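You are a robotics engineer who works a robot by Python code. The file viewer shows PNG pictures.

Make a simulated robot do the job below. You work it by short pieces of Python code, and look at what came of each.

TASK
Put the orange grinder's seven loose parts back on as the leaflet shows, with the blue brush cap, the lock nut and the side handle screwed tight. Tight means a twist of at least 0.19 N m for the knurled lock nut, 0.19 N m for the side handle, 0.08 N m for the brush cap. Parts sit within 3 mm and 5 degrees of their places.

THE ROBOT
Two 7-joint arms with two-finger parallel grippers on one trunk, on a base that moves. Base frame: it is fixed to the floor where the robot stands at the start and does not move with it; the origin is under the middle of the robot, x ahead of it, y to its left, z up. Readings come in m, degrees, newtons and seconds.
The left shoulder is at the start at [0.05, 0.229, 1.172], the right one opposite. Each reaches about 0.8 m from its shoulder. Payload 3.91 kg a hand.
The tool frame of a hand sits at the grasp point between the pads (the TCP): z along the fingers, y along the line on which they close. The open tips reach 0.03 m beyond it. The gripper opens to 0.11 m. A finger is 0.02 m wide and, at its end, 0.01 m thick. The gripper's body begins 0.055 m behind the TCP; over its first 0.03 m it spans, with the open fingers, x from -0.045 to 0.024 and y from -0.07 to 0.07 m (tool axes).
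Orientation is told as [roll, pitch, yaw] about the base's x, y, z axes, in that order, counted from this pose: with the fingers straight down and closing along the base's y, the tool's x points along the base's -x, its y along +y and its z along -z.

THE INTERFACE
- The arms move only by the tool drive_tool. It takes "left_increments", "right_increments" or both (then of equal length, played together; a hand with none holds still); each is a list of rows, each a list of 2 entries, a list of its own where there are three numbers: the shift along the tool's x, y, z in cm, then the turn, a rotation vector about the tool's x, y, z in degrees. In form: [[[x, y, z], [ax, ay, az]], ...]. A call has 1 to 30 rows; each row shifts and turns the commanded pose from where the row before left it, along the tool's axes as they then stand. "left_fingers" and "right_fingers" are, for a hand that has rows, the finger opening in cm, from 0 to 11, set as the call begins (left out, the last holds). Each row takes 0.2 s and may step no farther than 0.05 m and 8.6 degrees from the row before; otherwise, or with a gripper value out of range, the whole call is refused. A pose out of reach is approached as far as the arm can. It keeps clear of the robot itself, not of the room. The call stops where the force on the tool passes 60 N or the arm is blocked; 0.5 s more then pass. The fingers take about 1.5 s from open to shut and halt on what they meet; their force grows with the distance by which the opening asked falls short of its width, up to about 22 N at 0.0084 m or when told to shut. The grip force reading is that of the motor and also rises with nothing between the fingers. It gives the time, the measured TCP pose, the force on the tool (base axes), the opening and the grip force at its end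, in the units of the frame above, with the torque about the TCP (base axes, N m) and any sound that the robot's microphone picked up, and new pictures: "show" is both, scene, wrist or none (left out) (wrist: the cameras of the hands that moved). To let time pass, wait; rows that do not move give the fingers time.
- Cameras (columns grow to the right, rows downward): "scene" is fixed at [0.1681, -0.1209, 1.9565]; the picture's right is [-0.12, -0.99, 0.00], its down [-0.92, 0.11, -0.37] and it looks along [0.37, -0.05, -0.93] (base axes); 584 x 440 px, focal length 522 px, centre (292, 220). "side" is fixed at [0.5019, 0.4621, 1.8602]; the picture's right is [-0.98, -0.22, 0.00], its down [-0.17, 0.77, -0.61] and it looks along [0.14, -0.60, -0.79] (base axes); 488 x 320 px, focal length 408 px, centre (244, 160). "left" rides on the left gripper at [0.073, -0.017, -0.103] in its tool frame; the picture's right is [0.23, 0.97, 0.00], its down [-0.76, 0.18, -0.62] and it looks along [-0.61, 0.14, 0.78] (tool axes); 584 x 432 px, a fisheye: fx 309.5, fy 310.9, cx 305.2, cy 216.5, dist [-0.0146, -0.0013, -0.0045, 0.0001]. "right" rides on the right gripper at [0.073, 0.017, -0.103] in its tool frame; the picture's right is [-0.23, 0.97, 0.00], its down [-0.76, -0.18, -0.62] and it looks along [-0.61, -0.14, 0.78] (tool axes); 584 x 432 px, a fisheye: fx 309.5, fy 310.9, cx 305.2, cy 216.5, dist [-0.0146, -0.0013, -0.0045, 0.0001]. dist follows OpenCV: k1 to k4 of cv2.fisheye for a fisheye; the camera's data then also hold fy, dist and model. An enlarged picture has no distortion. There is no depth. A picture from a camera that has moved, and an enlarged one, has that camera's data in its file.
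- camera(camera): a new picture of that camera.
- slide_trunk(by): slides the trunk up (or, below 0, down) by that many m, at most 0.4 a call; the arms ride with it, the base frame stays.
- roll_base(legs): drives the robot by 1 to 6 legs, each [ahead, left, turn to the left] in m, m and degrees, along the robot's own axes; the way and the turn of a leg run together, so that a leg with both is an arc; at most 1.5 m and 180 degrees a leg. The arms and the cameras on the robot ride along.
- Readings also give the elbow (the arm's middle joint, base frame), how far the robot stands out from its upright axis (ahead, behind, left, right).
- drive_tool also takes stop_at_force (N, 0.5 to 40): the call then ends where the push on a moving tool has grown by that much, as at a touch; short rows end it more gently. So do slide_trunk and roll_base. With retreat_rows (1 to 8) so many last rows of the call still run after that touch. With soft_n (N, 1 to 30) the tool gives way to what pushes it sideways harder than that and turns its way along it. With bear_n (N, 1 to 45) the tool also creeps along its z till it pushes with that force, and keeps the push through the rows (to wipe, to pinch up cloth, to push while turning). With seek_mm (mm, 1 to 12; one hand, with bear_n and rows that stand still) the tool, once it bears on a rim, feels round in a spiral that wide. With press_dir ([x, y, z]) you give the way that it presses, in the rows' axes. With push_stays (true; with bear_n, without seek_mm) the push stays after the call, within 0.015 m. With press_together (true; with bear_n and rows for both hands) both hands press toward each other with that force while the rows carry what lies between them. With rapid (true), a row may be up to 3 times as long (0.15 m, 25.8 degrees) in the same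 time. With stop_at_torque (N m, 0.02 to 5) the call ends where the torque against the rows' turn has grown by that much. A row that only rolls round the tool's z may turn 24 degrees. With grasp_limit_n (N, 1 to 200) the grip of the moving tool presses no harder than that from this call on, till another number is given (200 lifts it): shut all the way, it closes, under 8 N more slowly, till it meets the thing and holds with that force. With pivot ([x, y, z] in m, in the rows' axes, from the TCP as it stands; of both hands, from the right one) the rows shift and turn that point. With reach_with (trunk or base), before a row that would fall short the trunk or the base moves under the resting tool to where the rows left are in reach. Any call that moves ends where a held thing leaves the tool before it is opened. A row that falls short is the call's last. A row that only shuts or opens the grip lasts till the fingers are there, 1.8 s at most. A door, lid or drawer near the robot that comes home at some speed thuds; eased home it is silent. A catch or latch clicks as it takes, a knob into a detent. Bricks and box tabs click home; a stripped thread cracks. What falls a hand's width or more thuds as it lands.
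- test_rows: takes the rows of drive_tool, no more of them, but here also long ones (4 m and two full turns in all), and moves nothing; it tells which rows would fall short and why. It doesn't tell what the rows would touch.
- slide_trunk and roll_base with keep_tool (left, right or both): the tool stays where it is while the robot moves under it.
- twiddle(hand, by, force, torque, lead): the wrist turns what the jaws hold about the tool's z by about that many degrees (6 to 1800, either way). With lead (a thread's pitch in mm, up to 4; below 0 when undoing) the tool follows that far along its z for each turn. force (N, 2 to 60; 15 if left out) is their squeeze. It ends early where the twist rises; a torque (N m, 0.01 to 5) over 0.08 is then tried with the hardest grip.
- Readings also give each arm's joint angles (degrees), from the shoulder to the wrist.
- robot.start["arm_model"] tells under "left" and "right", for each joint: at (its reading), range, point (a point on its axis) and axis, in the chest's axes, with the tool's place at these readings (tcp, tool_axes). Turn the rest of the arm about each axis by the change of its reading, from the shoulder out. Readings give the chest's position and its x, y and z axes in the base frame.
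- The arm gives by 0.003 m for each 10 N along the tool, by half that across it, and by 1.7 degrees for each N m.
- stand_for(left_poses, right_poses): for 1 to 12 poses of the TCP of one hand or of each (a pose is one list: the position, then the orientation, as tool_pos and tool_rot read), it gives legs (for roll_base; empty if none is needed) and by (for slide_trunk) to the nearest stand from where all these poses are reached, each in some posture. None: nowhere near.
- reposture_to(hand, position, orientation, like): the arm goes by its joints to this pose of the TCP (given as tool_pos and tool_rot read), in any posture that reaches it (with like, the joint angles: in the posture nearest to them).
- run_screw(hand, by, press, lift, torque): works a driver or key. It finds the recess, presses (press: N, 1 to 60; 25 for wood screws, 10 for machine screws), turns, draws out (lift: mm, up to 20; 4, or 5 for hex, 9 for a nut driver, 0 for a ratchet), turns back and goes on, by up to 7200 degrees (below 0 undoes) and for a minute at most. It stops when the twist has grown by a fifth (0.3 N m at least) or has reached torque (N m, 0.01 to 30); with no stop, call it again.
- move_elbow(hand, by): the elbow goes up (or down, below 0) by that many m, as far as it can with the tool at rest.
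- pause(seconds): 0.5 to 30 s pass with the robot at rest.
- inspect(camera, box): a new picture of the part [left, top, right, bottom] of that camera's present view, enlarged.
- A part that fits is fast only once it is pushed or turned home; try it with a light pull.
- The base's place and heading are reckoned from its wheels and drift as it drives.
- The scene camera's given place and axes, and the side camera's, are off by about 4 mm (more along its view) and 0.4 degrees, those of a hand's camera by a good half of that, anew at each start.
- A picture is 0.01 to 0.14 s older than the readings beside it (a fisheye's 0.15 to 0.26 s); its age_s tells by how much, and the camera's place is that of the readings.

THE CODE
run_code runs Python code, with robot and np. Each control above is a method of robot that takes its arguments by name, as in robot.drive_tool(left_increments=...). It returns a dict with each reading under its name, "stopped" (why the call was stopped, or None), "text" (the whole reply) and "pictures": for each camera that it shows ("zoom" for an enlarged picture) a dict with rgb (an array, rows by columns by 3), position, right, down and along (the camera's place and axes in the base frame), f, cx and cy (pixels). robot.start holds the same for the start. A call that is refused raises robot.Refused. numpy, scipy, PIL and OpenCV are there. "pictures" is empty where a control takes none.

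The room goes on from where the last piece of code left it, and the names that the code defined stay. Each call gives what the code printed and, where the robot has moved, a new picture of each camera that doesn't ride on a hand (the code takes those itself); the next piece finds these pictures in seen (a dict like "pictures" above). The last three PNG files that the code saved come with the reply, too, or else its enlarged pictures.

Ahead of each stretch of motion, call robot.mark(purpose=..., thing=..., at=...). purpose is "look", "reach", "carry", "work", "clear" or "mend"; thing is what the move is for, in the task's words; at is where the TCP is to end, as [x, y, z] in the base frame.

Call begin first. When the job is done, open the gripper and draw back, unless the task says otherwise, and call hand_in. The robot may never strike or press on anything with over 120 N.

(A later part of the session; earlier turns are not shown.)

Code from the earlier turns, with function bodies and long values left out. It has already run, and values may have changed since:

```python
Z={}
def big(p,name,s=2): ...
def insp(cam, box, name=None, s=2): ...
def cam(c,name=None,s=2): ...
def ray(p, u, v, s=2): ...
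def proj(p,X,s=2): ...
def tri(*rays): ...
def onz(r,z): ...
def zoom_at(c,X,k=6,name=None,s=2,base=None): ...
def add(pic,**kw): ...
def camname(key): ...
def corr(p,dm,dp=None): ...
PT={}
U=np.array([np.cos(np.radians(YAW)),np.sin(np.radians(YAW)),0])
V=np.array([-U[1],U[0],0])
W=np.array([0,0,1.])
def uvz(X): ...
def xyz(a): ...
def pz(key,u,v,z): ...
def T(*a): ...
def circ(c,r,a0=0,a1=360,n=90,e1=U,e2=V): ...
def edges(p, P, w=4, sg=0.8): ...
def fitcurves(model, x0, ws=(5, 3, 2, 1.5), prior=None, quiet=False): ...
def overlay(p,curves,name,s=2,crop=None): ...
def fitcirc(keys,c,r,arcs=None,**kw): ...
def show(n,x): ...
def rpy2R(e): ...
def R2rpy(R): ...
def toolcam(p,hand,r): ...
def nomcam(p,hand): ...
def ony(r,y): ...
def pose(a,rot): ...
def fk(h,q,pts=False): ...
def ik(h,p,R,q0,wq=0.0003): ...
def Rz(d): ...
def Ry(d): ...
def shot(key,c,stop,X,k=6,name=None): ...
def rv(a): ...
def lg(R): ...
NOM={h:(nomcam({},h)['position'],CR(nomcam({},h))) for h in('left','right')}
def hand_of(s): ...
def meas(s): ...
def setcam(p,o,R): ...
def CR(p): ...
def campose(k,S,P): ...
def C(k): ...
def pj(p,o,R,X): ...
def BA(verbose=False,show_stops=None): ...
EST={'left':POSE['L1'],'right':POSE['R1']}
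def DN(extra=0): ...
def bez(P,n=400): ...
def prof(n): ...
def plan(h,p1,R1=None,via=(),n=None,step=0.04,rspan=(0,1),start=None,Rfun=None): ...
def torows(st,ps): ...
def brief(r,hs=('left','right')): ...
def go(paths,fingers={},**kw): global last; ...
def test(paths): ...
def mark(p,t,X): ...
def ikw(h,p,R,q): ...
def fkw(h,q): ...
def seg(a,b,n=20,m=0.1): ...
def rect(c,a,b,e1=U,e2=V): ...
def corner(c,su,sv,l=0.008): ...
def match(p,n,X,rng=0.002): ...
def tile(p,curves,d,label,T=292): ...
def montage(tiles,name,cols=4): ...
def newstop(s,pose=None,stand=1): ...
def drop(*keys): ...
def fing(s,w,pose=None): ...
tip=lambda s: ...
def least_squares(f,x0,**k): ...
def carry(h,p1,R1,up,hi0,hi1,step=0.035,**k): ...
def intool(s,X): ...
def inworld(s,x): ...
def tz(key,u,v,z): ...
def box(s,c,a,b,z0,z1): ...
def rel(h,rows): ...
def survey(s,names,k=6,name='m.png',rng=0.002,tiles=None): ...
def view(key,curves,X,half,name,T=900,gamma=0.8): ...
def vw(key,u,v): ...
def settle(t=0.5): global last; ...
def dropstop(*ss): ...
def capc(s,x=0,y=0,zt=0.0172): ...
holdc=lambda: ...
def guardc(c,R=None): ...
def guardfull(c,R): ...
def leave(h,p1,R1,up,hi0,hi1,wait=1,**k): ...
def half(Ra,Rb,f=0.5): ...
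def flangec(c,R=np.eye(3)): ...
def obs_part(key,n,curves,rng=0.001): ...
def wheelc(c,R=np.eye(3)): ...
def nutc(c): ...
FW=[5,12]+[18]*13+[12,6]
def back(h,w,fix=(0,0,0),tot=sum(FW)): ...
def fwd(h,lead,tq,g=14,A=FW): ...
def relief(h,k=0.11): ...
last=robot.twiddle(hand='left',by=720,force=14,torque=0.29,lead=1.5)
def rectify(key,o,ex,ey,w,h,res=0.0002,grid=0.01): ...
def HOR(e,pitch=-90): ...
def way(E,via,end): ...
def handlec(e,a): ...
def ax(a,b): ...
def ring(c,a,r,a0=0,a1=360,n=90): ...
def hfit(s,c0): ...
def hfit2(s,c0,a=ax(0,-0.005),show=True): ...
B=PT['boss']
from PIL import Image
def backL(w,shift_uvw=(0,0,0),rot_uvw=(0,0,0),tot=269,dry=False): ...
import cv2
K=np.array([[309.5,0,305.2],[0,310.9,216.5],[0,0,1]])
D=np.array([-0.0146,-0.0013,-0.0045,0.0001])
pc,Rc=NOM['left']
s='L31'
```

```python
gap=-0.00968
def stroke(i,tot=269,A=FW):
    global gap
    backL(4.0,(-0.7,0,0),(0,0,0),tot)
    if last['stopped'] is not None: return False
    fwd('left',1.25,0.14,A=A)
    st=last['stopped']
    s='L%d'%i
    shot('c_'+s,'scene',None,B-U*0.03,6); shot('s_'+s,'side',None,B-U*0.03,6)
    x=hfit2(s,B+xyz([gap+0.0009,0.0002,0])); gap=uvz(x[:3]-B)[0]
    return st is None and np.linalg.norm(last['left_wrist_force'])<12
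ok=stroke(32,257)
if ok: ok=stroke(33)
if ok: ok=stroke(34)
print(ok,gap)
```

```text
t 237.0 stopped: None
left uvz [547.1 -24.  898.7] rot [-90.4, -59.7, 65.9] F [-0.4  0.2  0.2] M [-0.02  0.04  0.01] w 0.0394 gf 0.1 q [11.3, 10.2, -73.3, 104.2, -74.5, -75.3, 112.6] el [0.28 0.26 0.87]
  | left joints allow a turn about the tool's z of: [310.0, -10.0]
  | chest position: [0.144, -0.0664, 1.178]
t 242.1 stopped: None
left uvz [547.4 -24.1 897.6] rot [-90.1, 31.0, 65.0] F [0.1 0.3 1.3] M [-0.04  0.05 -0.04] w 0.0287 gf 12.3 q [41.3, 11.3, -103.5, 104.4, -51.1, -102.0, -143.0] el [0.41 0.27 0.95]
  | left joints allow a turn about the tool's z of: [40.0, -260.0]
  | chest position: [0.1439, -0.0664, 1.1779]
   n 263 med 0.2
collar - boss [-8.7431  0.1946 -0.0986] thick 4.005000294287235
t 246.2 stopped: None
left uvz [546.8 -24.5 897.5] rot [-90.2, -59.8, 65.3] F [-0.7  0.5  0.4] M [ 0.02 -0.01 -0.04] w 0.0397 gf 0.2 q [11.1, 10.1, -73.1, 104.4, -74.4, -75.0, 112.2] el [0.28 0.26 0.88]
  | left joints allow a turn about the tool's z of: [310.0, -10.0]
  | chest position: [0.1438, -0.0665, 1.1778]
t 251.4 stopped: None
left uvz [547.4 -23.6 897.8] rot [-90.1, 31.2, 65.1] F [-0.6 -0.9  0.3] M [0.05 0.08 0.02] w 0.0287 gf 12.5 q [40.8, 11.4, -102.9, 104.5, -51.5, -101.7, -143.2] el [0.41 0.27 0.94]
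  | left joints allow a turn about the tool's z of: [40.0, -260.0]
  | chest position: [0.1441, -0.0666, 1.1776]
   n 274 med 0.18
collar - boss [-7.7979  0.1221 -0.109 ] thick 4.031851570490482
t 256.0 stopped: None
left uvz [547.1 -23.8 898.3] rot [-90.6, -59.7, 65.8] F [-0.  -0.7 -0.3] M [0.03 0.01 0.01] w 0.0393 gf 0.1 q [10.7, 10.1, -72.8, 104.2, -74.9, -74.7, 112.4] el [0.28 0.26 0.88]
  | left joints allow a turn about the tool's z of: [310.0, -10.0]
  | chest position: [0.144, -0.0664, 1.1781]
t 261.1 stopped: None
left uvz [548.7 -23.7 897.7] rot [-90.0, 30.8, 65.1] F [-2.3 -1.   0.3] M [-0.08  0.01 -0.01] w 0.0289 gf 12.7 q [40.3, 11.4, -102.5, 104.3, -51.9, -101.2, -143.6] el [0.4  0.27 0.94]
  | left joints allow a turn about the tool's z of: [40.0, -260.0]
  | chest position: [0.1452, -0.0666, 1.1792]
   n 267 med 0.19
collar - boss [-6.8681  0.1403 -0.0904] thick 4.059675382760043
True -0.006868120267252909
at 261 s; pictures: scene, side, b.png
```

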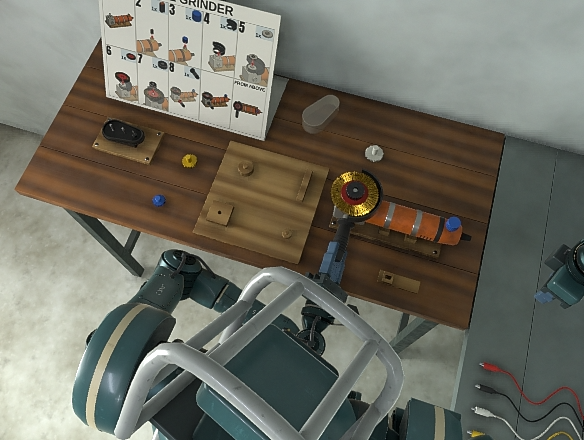

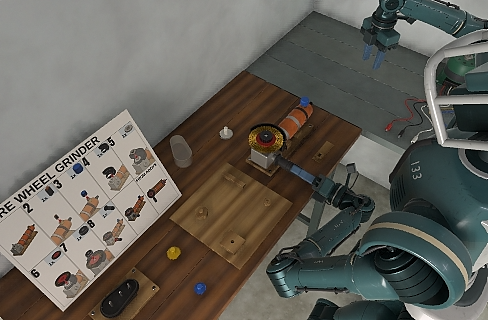

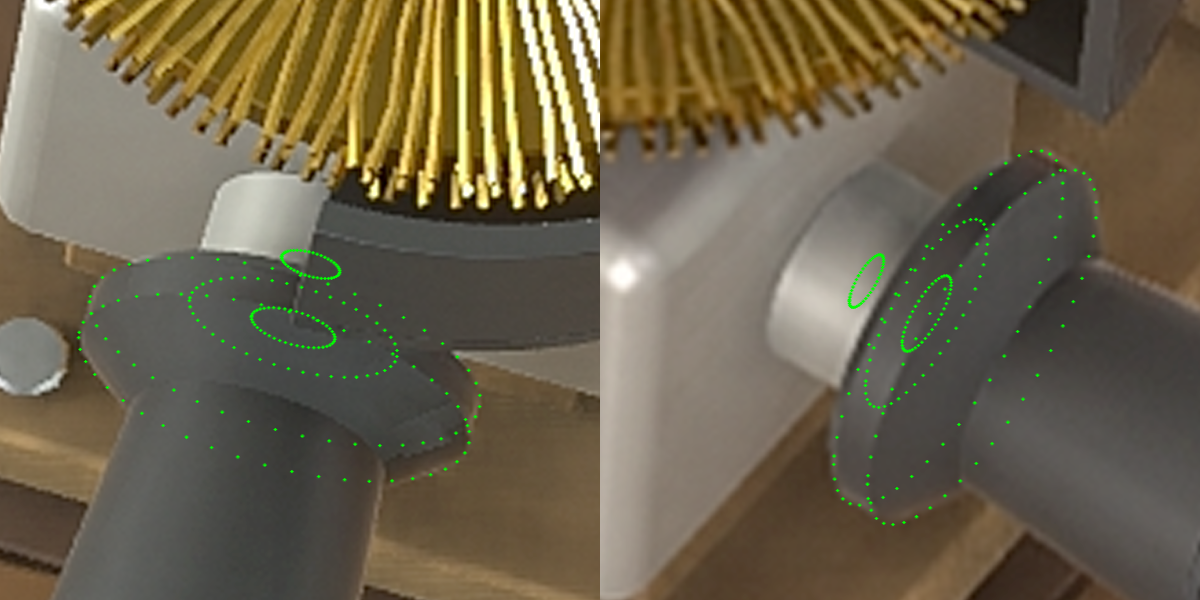

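```python
ok=stroke(35)
if ok: ok=stroke(36)
print(ok,gap)
```

```text
t 265.2 stopped: None
left uvz [549.  -24.  897.4] rot [-90.6, -59.7, 65.8] F [-0.   1.  -0.6] M [ 0.02 -0.   -0.04] w 0.0398 gf 0.0 q [10.5, 10.0, -72.3, 104.1, -75.1, -74.2, 112.5] el [0.27 0.26 0.88]
  | left joints allow a turn about the tool's z of: [310.0, -10.0]
  | chest position: [0.1456, -0.0653, 1.1785]
t 269.4 stopped: stopped in row 16 (left hand): the torque grew by the amount asked; the commanded pose is now the measured one
left uvz [548.6 -23.6 897.8] rot [90.2, 62.2, -114.9] F [-0.  -3.1 -0.1] M [ 0.14  0.03 -0.04] w 0.0285 gf 12.2 q [29.8, 12.8, -91.8, 104.2, -60.7, -92.0, -62.5] el [0.36 0.28 0.91]
  | left joints allow a turn about the tool's z of: [130.0, -180.0]
  | chest position: [0.1439, -0.0658, 1.1803]
  | stopped in row 16 (left hand): the torque grew by the amount asked; the commanded pose is now the measured one
   n 248 med 0.18
collar - boss [-6.2121  0.1788 -0.0308] thick 4.004855930117771
False -0.0062120641288636825
at 269 s; pictures: scene, side, b.png
```

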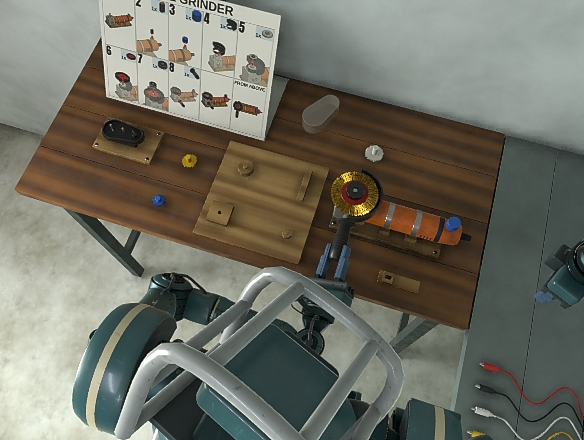

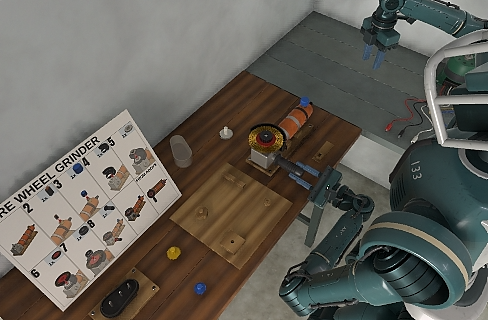

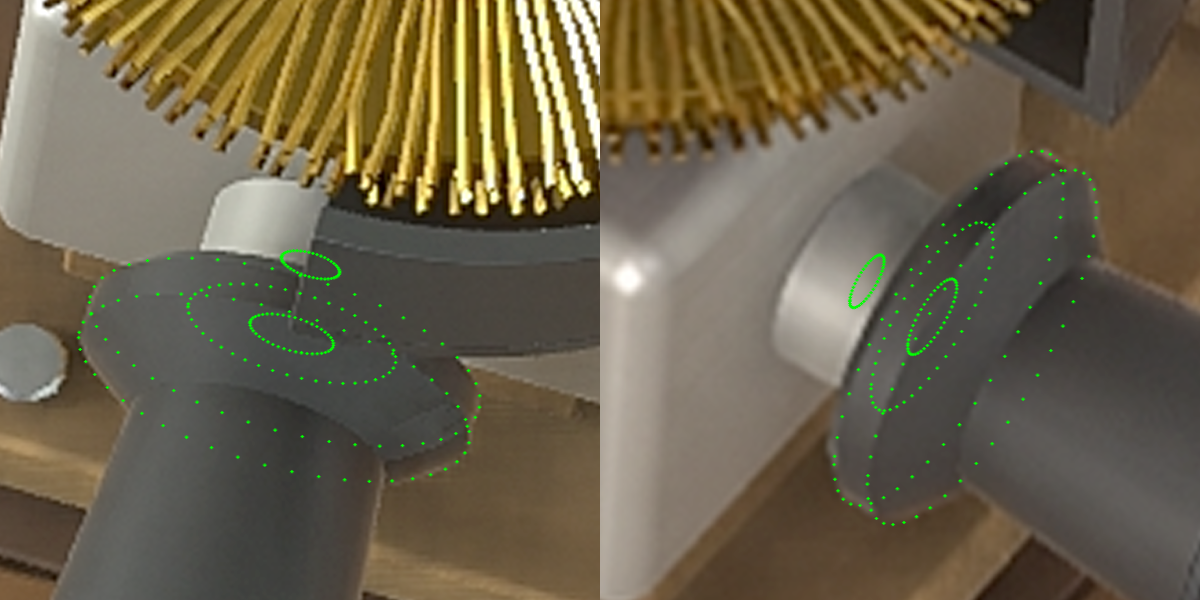

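```python
print(list(Z.keys())[-70:])
print({k:(uvz(v)*1000).round(1) for k,v in PT.items() if 'h' in k})
ims=[view(k,[],B-U*0.012,0.03,None,600) for k in('c_L26','s_L26','c_L35','s_L35')]
ims=[(255*(np.asarray(i)/255.)**0.7).astype(np.uint8) for i in ims]
montage(ims,'a.png',2)
z=cam('left'); Image.fromarray(z['rgb']).resize((1168,864),Image.LANCZOS).save('c.png')
```

```text
['L16', 'L16_nut', 'L16_screw1', 'L16_screw3', 'L16_boss', 'c_L16', 's_L16', 'L17', 'L17_f', 'c_L17', 'L18', 'L18_sb1', 'L18_sb2', 'L18_handle', 'L18_f', 'c_L18', 's_L18', 'L19', 'L19_sb1', 'L19_sb2', 'L19_f', 'L20', 'L20_f', 'c_L20', 'L21', 'L21_f', 'c_L21', 'L22', 'L22_f', 'c_L22', 'L23', 'L23_handle', 'L23_b1', 'L23_b4', 'c_L23', 's_L23', 'L23_f', 'c_L23h', 'L24', 'L24_f', 'c_L24', 'L25', 'c_L25', 's_L25', 'L25_f', 'L25_z', 'L26', 'c_L26', 's_L26', 'L26_z', 'c_t', 's_t', 'c_L27', 's_L27', 'c_L28', 's_L28', 'c_L29', 's_L29', 'c_L30', 's_L30', 'c_L31', 's_L31', 'c_L32', 's_L32', 'c_L33', 's_L33', 'c_L34', 's_L34', 'c_L35', 's_L35']
{'hold': array([ 679.4, -238.3,  939.8]), 'brush': array([ 554.5, -144.3,  876.3]), 'wheel': array([709.7, 237.6, 881.7]), 'handle': array([585. , 255.7, 959.5]), 'hb1': array([560.2, 231.6, 866.9]), 'hb4': array([609.3, 231. , 867.5]), 'hub': array([679.4, -24.3, 961.5])}
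at 269 s; pictures: a.png, c.png
```

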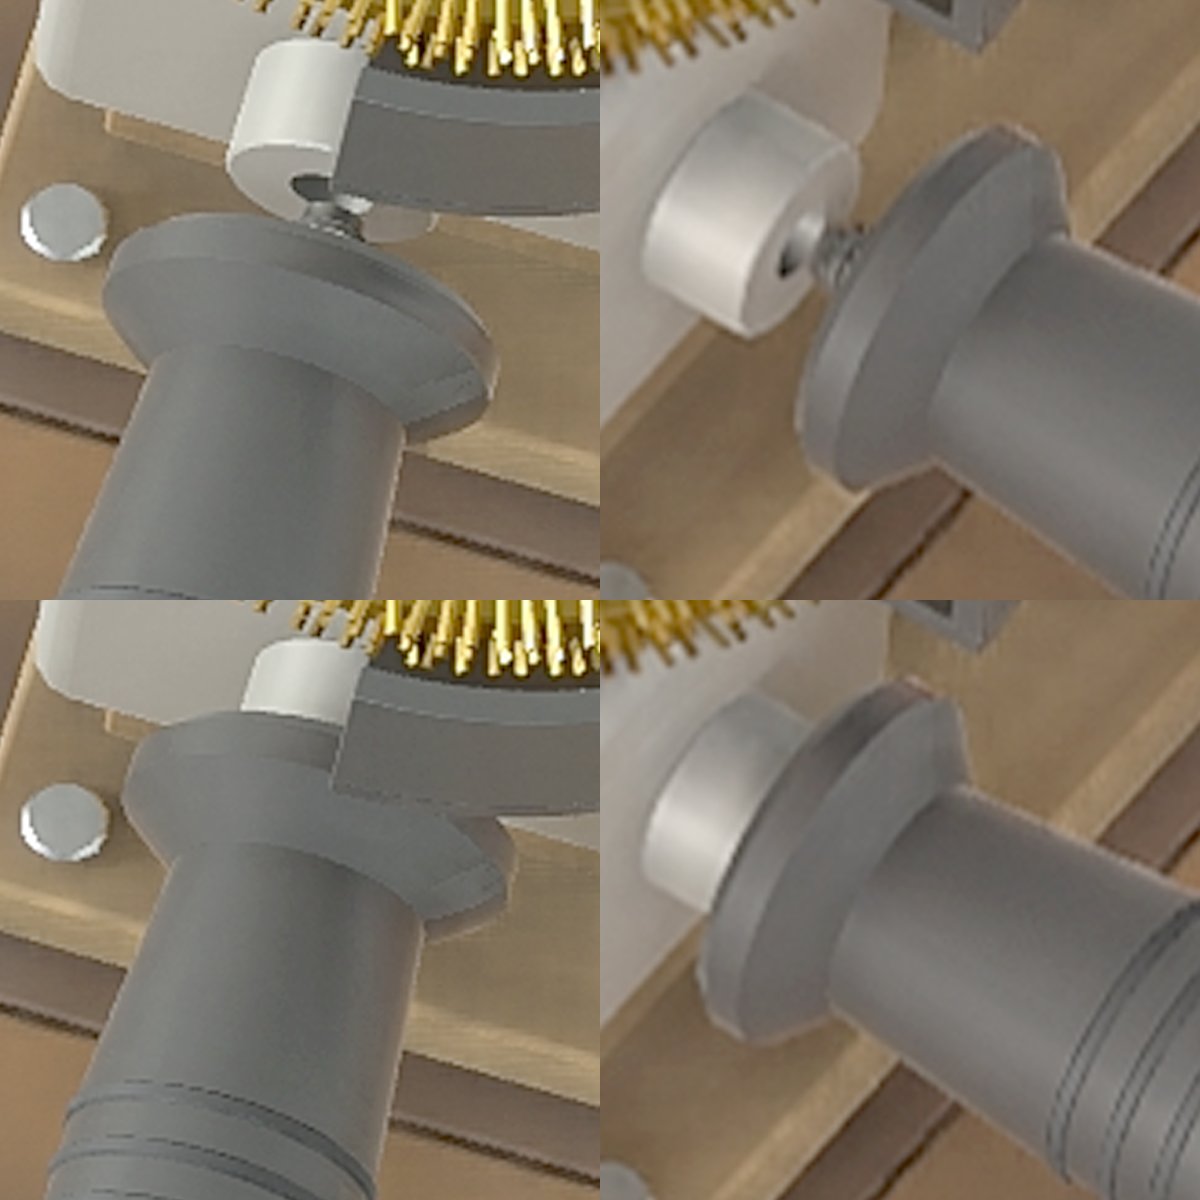

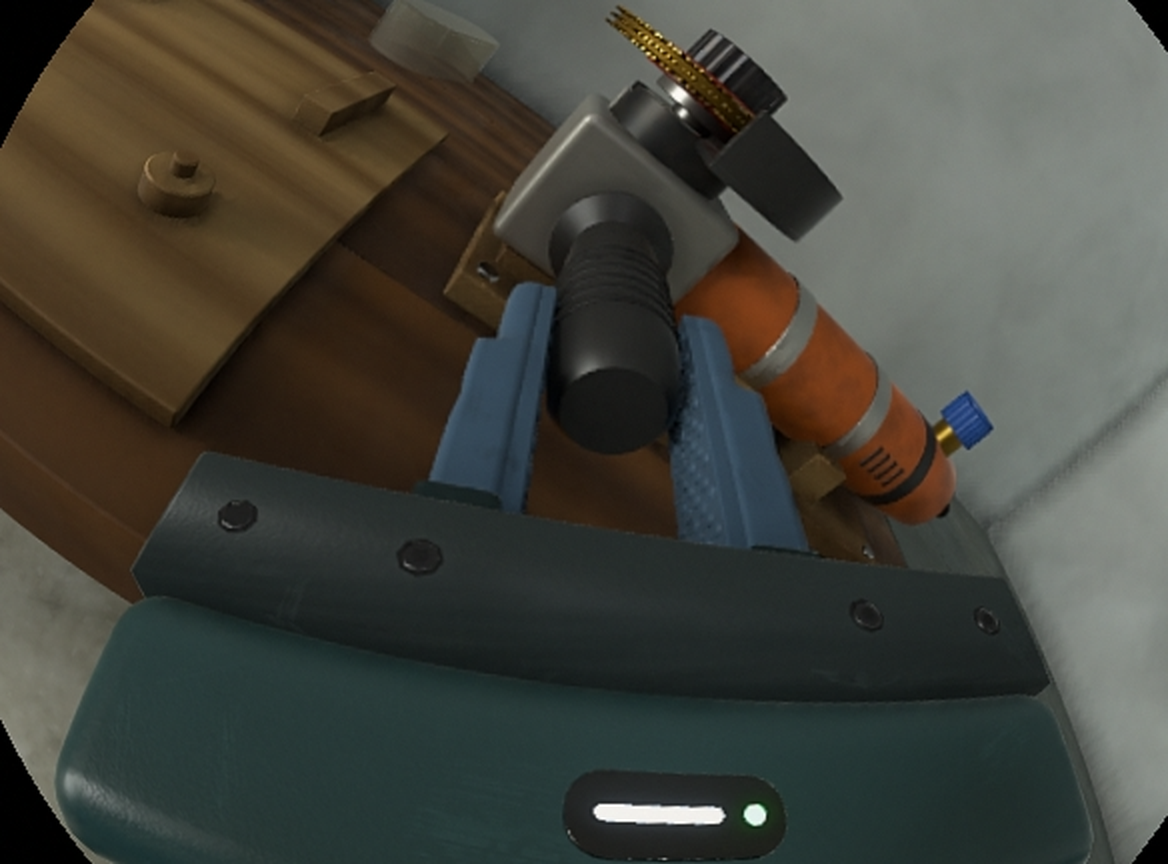

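```python
mark('work','side handle',last['left_tool_pos'])
last=robot.twiddle(hand='left',by=70,force=14,torque=0.29,lead=1.25)
brief(last,('left',))
s='L36'
shot('c_'+s,'scene',None,B-U*0.03,6); shot('s_'+s,'side',None,B-U*0.03,6)
x=hfit2(s,B+xyz([gap,0.0002,0]))
```

```text
t 275.6 stopped: the twist at the wrist rose to the torque asked for
left uvz [548.3 -24.2 897.5] rot [89.8, 70.8, -115.8] F [ 0.2 -0.   0.3] M [0.03 0.   0.  ] w 0.0441 gf 0.0 q [30.3, 12.9, -92.3, 104.3, -60.1, -92.2, -71.0] el [0.36 0.28 0.92]
  | chest position: [0.144, -0.0656, 1.1802]
  | fingers rolled: 1.0
  | strokes: 2
  | stopped: the twist at the wrist rose to the torque asked for
   n 250 med 0.21
collar - boss [-6.2194  0.1815  0.0108] thick 4.0079513063109875
at 276 s; pictures: scene, side, b.png
```

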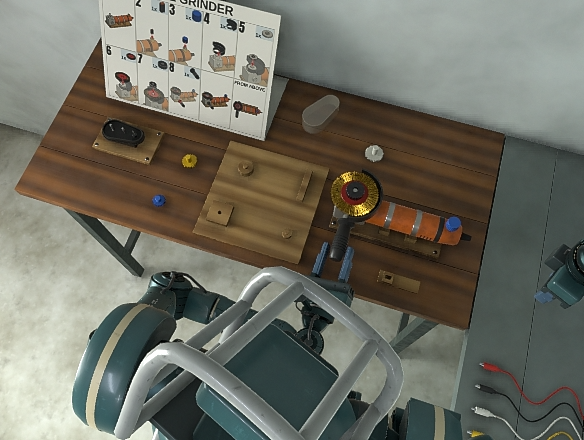

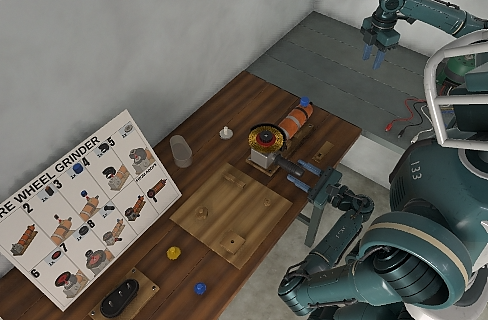

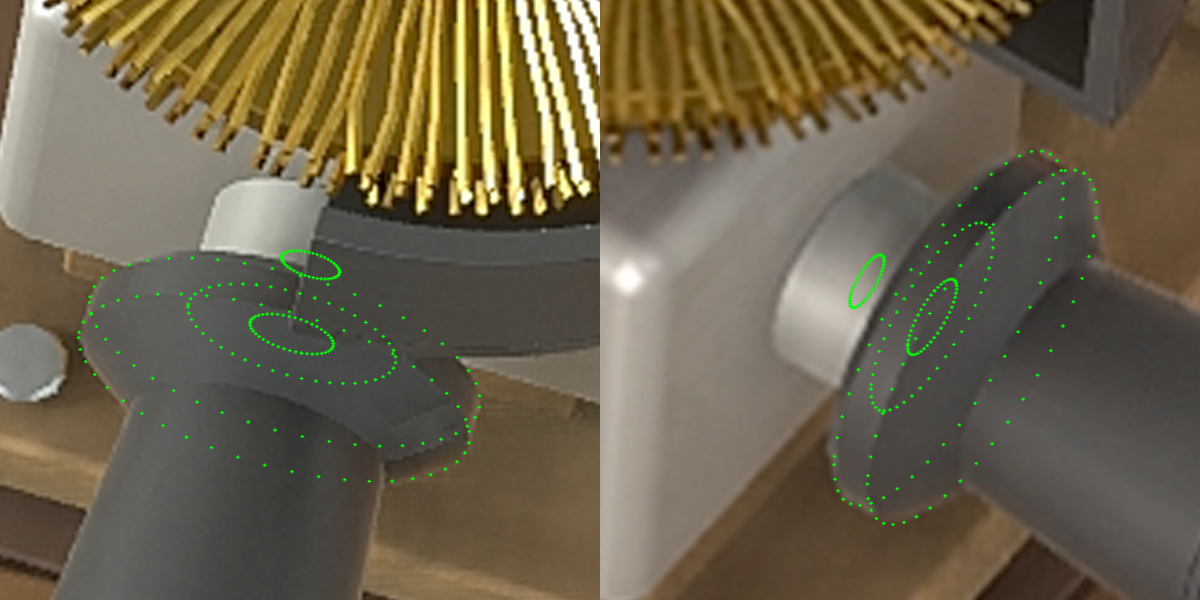

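```python
EST['left']=(np.array(last['left_tool_pos']),rpy2R(last['left_tool_rot']))
mark('work','side handle',EST['left'][0])
go({'left':rel('left',[(0,0,0)]*3+[(0,0,0,0,0,0.7)]*24)},{'left':0},grasp_limit_n=200,stop_at_torque=0.27)
```

```text
t 277.7 stopped: stopped in row 6 (left hand): the torque grew by the amount asked; the commanded pose is now the measured one
left uvz [548.3 -24.2 897.6] rot [89.2, 71.3, -116.2] F [-0.9 -0.3  0. ] M [ 0.    0.04 -0.01] w 0.0287 gf 21.9 q [30.3, 12.9, -92.2, 104.4, -60.0, -92.2, -71.4] el [0.36 0.28 0.92]
  | left joints allow a turn about the tool's z of: [120.0, -190.0]
  | chest position: [0.144, -0.0656, 1.1802]
  | stopped in row 6 (left hand): the torque grew by the amount asked; the commanded pose is now the measured one
at 278 s; pictures: scene, side
```

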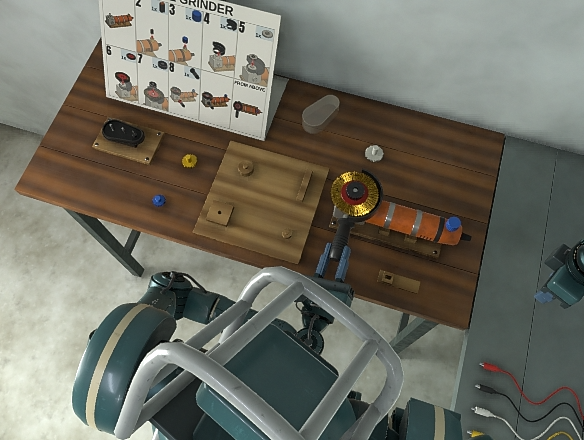

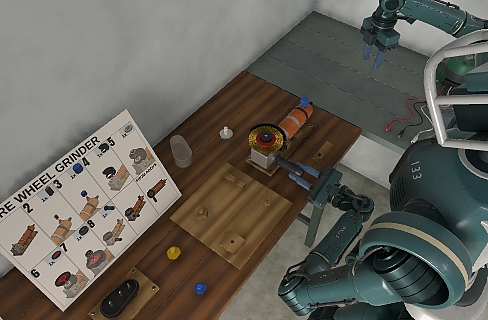

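```python
EST['left']=(np.array(last['left_tool_pos']),rpy2R(last['left_tool_rot']))
p,R=EST['left']
P=[np.zeros(3),np.array([-0.045,0,0.0]),np.array([-0.05,0.0,0.04]),np.array([-0.05,0.09,0.15])]
bez=lambda t:(1-t)**3*P[0]+3*t*(1-t)**2*P[1]+3*t*t*(1-t)*P[2]+t**3*P[3]
ps=[(p,R)]+[(p+xyz(bez(t)),R) for t in prof(13)]
for q,_ in ps: print((uvz(q-p)*1000).round(1))
test({'left':ps})
```

```text
[0. 0. 0.]
[-2.6  0.   0. ]
[-9.1  0.   0.6]
[-18.4   0.3   3.1]
[-27.2   1.5   8.3]
[-34.2   4.   16.3]
[-39.7   8.3  27.2]
[-43.7  14.9  41.1]
[-46.6  24.4  58.4]
[-48.4  37.2  79. ]
[-49.5  53.9 103.3]
[-49.9  72.  127.3]
[-50.   84.8 143.6]
[-50.  90. 150.]
left hand would fall short: row 11, 12, 13, 14 (row 11: the arm would meet the robot's body; short by 0.016 m and 0.0 degrees; the last pose is in reach with the trunk moved by 0.1 m; with reach_with the robot looks for a place from which the rows are in reach)
at 278 s; pictures: scene, side
```

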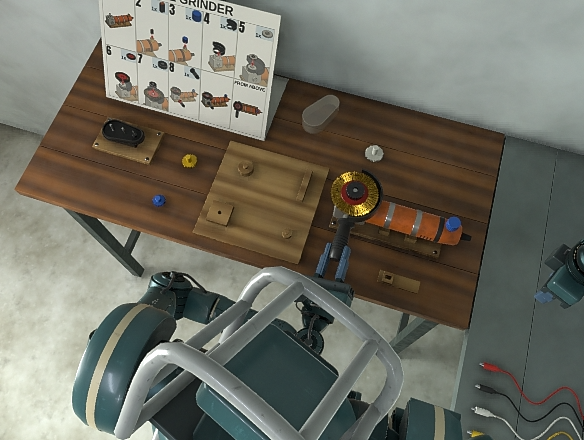

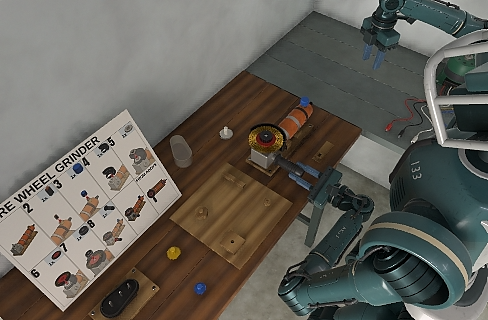

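```python
P=[np.zeros(3),np.array([-0.05,0,0.0]),np.array([-0.05,0.0,0.04]),np.array([-0.035,0.12,0.12])]
def Rt(t):
    s_=np.clip((t-0.35)/0.65,0,1); return rv(np.radians(25*s_**1.5)*V)@R
ps=[(p,R)]+[(p+xyz(bez(t)),Rt(t)) for t in prof(13)]
for q,_ in ps: print((uvz(q-p)*1000).round(1))
test({'left':ps})
```

```text
[0. 0. 0.]
[-2.9  0.   0. ]
[-10.    0.    0.6]
[-20.    0.5   3. ]
[-29.1   2.    7.8]
[-35.8   5.3  14.9]
[-40.3  11.   24.4]
[-42.9  19.9  36.2]
[-43.7  32.5  50.2]
[-43.   49.6  66.6]
[-40.8  71.9  85.3]
[-38.   95.9 103.4]
[-35.9 113.1 115.3]
[-35. 120. 120.]
left hand would fall short: row 11, 12, 13, 14 (row 11: the arm would meet the robot's body; short by 0.028 m and 4.0 degrees; the last pose is in reach with the trunk moved by 0.05 m; with reach_with the robot looks for a place from which the rows are in reach)
at 278 s; pictures: scene, side
```

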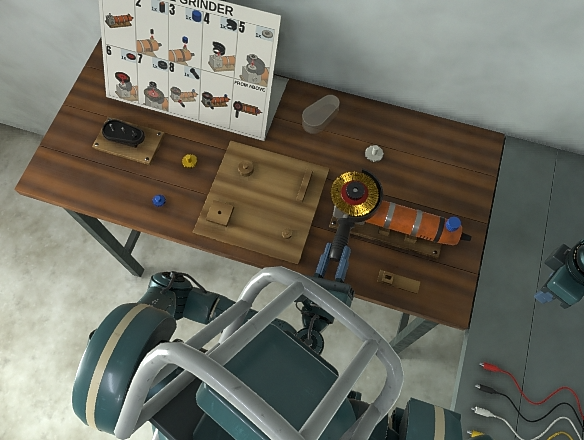

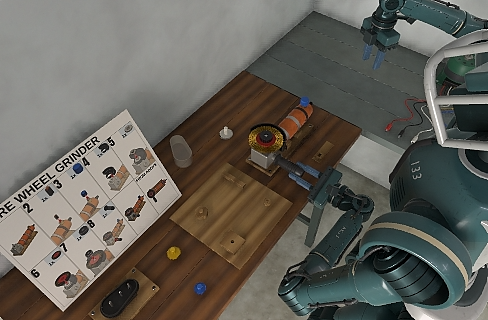

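```python
for e in ([-0.11,0.0,0.02],[-0.10,0.05,0.04],[-0.08,0.10,0.05],[-0.13,0.04,0.03]):
    P=[np.zeros(3),np.array([-0.04,0,0.0]),np.array([-0.07,0.0,0.01]),np.array(e)]
    ps=[(p,R)]+[(p+xyz(bez(t)),R) for t in prof(10)]
    print(e); test({'left':ps})
```

```text
[-0.11, 0.0, 0.02]
left hand would fall short: row 7, 8, 9, 10, 11 (row 7: the arm would meet the robot's body; short by 0.011 m and 0.0 degrees; no clear posture reaches the last pose from here; it does with the base -0.071 m ahead and 0.071 to the left; with reach_with the robot looks for a place from which the rows are in reach)
[-0.1, 0.05, 0.04]
left hand would fall short: row 7, 8, 9, 10, 11 (row 7: the arm would meet the robot's body; short by 0.01 m and 0.0 degrees; no clear posture reaches the last pose from here; it does with the base -0.071 m ahead and 0.071 to the left; with reach_with the robot looks for a place from which the rows are in reach)
[-0.08, 0.1, 0.05]
left hand would fall short: row 7, 8, 9, 10, 11 (row 7: the arm would meet the robot's body; short by 0.005 m and 0.0 degrees; no clear posture reaches the last pose from here; it does with the base -0.071 m ahead and 0.071 to the left; it does with the tool turned by [-12.0, -26.0, 10.0] degrees about the base axes; with reach_with the robot looks for a place from which the rows are in reach)
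[-0.13, 0.04, 0.03]
left hand would fall short: row 7, 8, 9, 10, 11 (row 7: the arm would meet the robot's body; short by 0.017 m and 0.0 degrees; no clear posture reaches the last pose from here; it does with the base -0.071 m ahead and 0.071 to the left; with reach_with the robot looks for a place from which the rows are in reach)
at 278 s; pictures: scene, side
```

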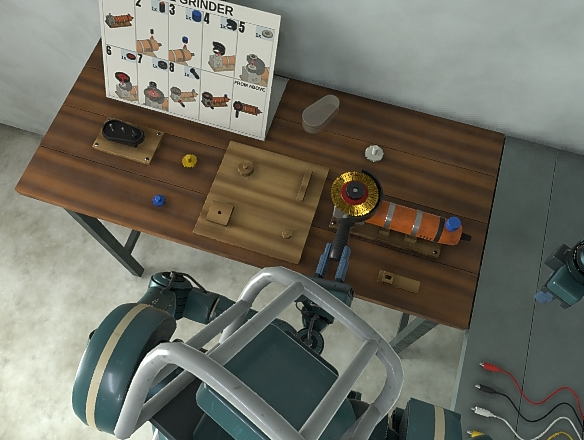

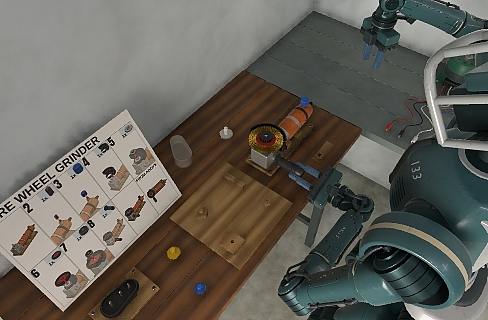

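```python
cands={}
for i,(e,yaw) in enumerate((([-0.03,0.13,0.08],-20),([-0.03,0.14,0.10],-25),([-0.02,0.14,0.09],0),([-0.04,0.12,0.07],-20))):
    P=[np.zeros(3),np.array([-0.05,0,0.0]),np.array([-0.05,0.0,0.05]),np.array(e)]
    Rt=lambda t: rv(np.radians(yaw*np.clip((t-0.4)/0.6,0,1)**1.5)*W)@R
    ps=[(p,R)]+[(p+xyz(bez(t)),Rt(t)) for t in prof(13)]
    # clearance of finger boxes to the handle (capsule radius 16 mm)
    dmin=9
    for q,S in ps[1:]:
        for sx in(-.01,0,.01):
            for sy in(-.03,.03,-.045,.045):
                for sz in np.linspace(-.05,.03,9):
                    a=uvz(q+S@np.array([sx,sy,sz])); b=uvz(B)
                    du_=max(0,0.543-a[0]); dr=max(0,np.hypot(a[1]-b[1],a[2]-b[2])-0.016); dmin=min(dmin,np.hypot(du_,dr))
    print(e,yaw,'clear',round(dmin*1000,1)); test({'left':ps}); cands[i]=ps
```

```text
[-0.03, 0.13, 0.08] -20 clear 13.2
every row is in reach
[-0.03, 0.14, 0.1] -25 clear 13.2
every row is in reach
[-0.02, 0.14, 0.09] 0 clear 13.3
every row is in reach
[-0.04, 0.12, 0.07] -20 clear 13.1
every row is in reach
at 278 s; pictures: scene, side
```

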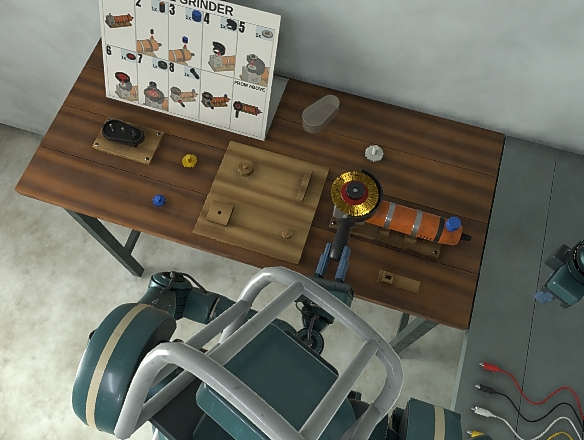

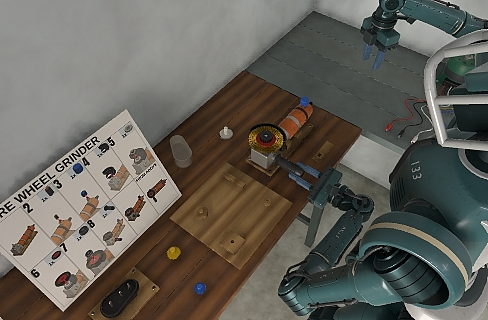

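```python
ps=cands[1]
mark('clear','side handle',ps[-1][0])
go({'left':ps},{'left':6.0})
s='L37'
shot('c_'+s,'scene',None,B-U*0.03,6); shot('s_'+s,'side',None,B-U*0.03,6)
x=hfit2(s,B+xyz([gap,0.0002,0]),show=False)
shot('c_t','scene',None,xyz([0.65,-0.10,0.91]),3,'a.png'); shot('s_t','side',None,xyz([0.65,-0.10,0.91]),3,'b.png')
r=robot.inspect(camera='scene',box=[90,0,290,150]); Image.fromarray(r['pictures']['zoom']['rgb']).save('c.png')
```

```text
t 281.3 stopped: None
left uvz [517.9 115.  997.2] rot [89.0, 70.8, -141.2] F [-0.2  0.5 -0.4] M [-0.02  0.    0.  ] w 0.0596 gf 0.0 q [43.8, 61.1, -97.0, 143.3, -56.0, -62.6, -61.6] el [0.33 0.49 1.06]
  | left joints allow a turn about the tool's z of: [130.0, -360.0]
  | chest position: [0.1439, -0.0656, 1.1801]
   n 238 med 0.23
collar - boss [-6.1878  0.1763 -0.1099] thick 4.041092504828659
at 281 s; pictures: scene, side, a.png, b.png, c.png
```

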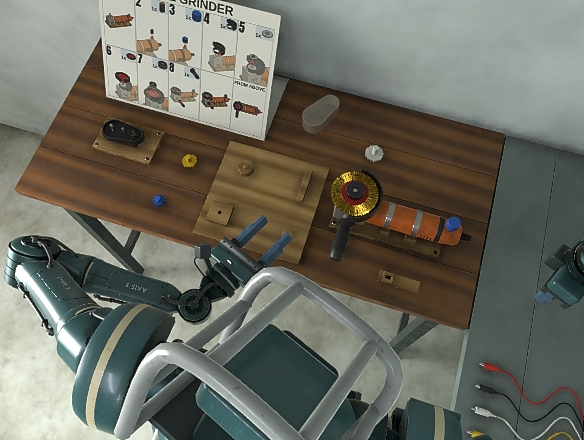

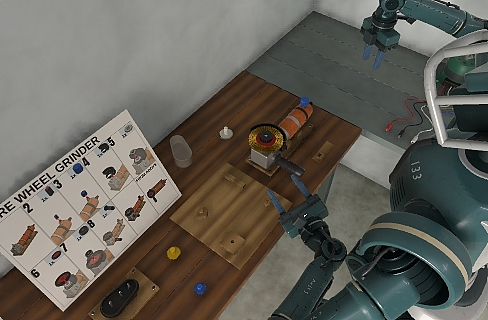

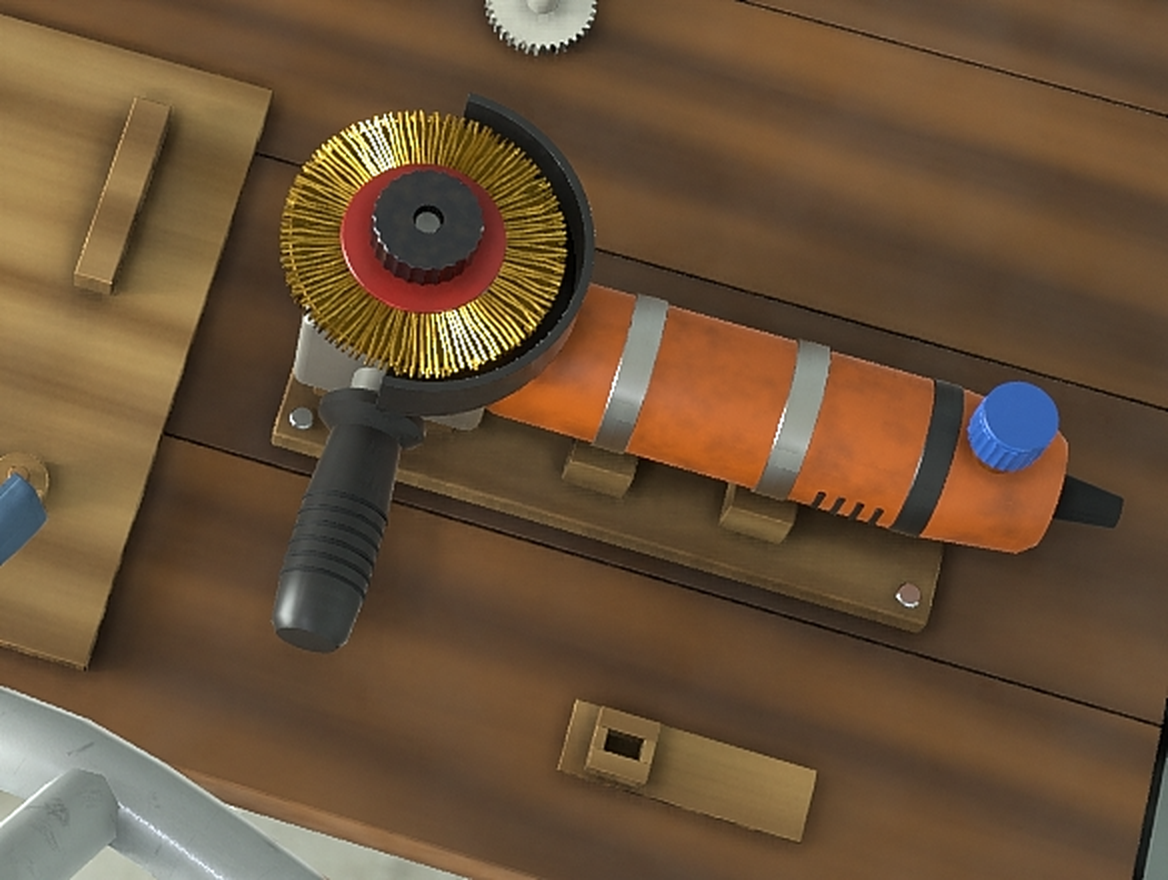

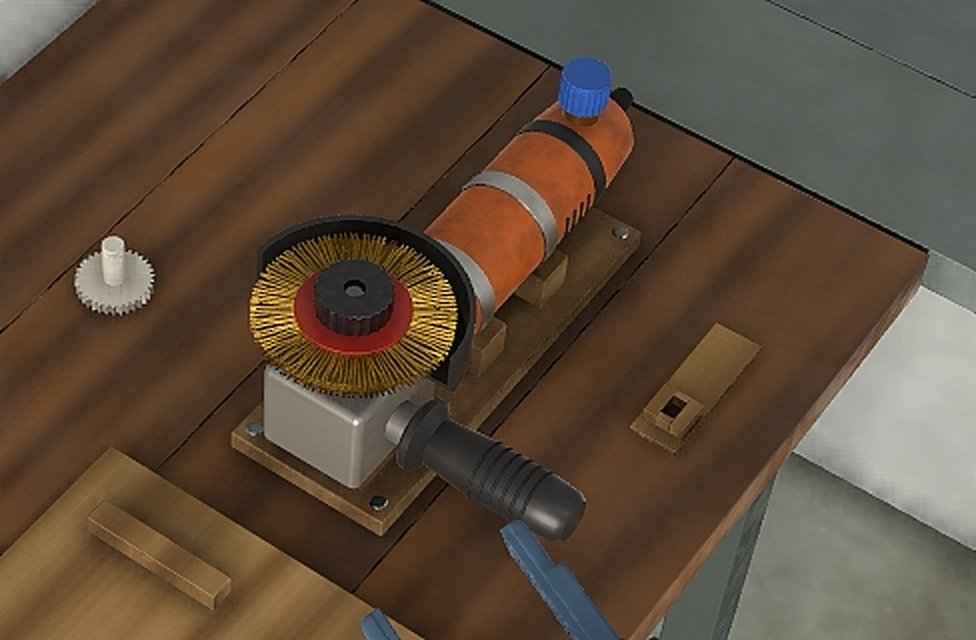

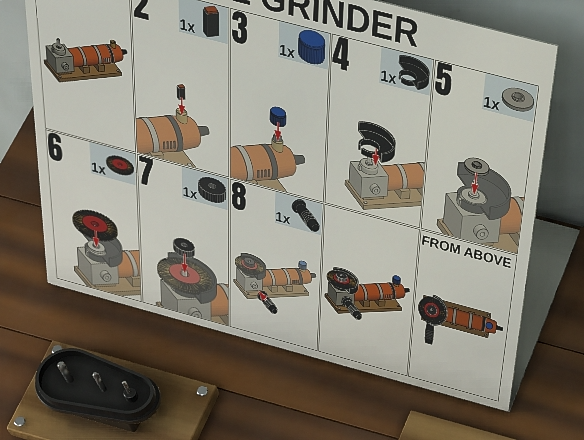

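```python
a=robot.start['pictures']['scene']['rgb']; b=robot.camera(camera='scene')['pictures']['scene']['rgb']
Image.fromarray(np.vstack([a[:340],b[:340]])).resize((1051,1224),Image.LANCZOS).save('a.png')
z=cam('left'); Image.fromarray(z['rgb']).resize((1168,864),Image.LANCZOS).save('c.png')
```

```text
at 281 s; pictures: a.png, c.png
```

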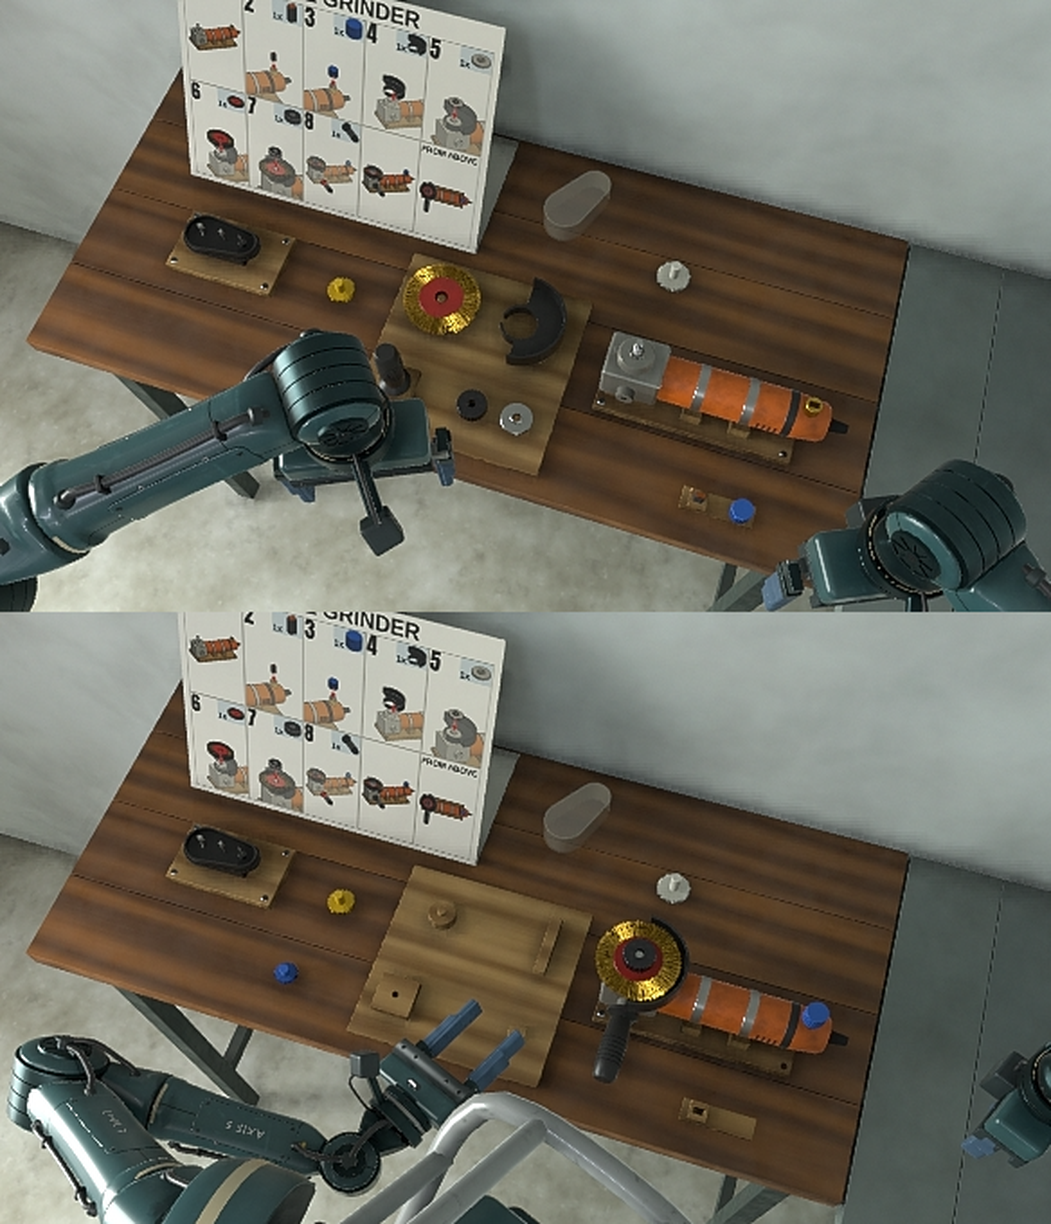

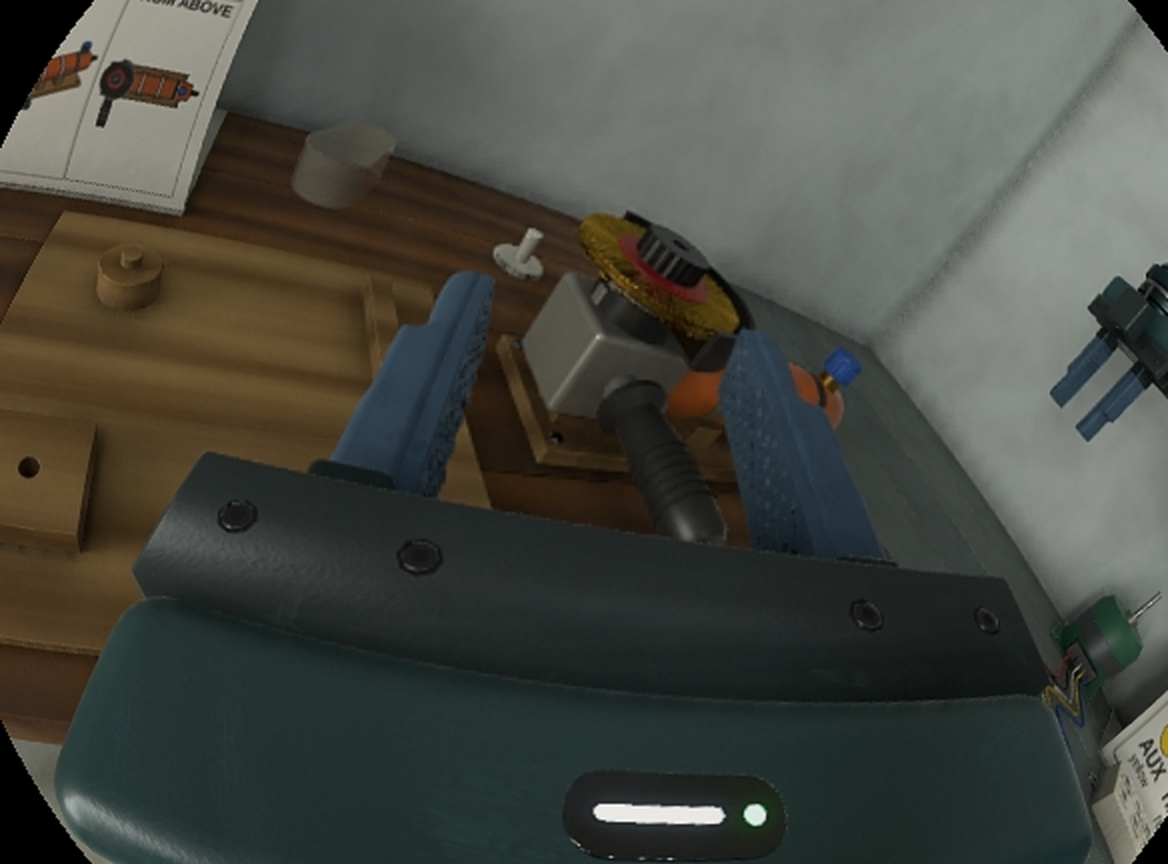

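Request:
hand_in()

```text
Handed in.
```

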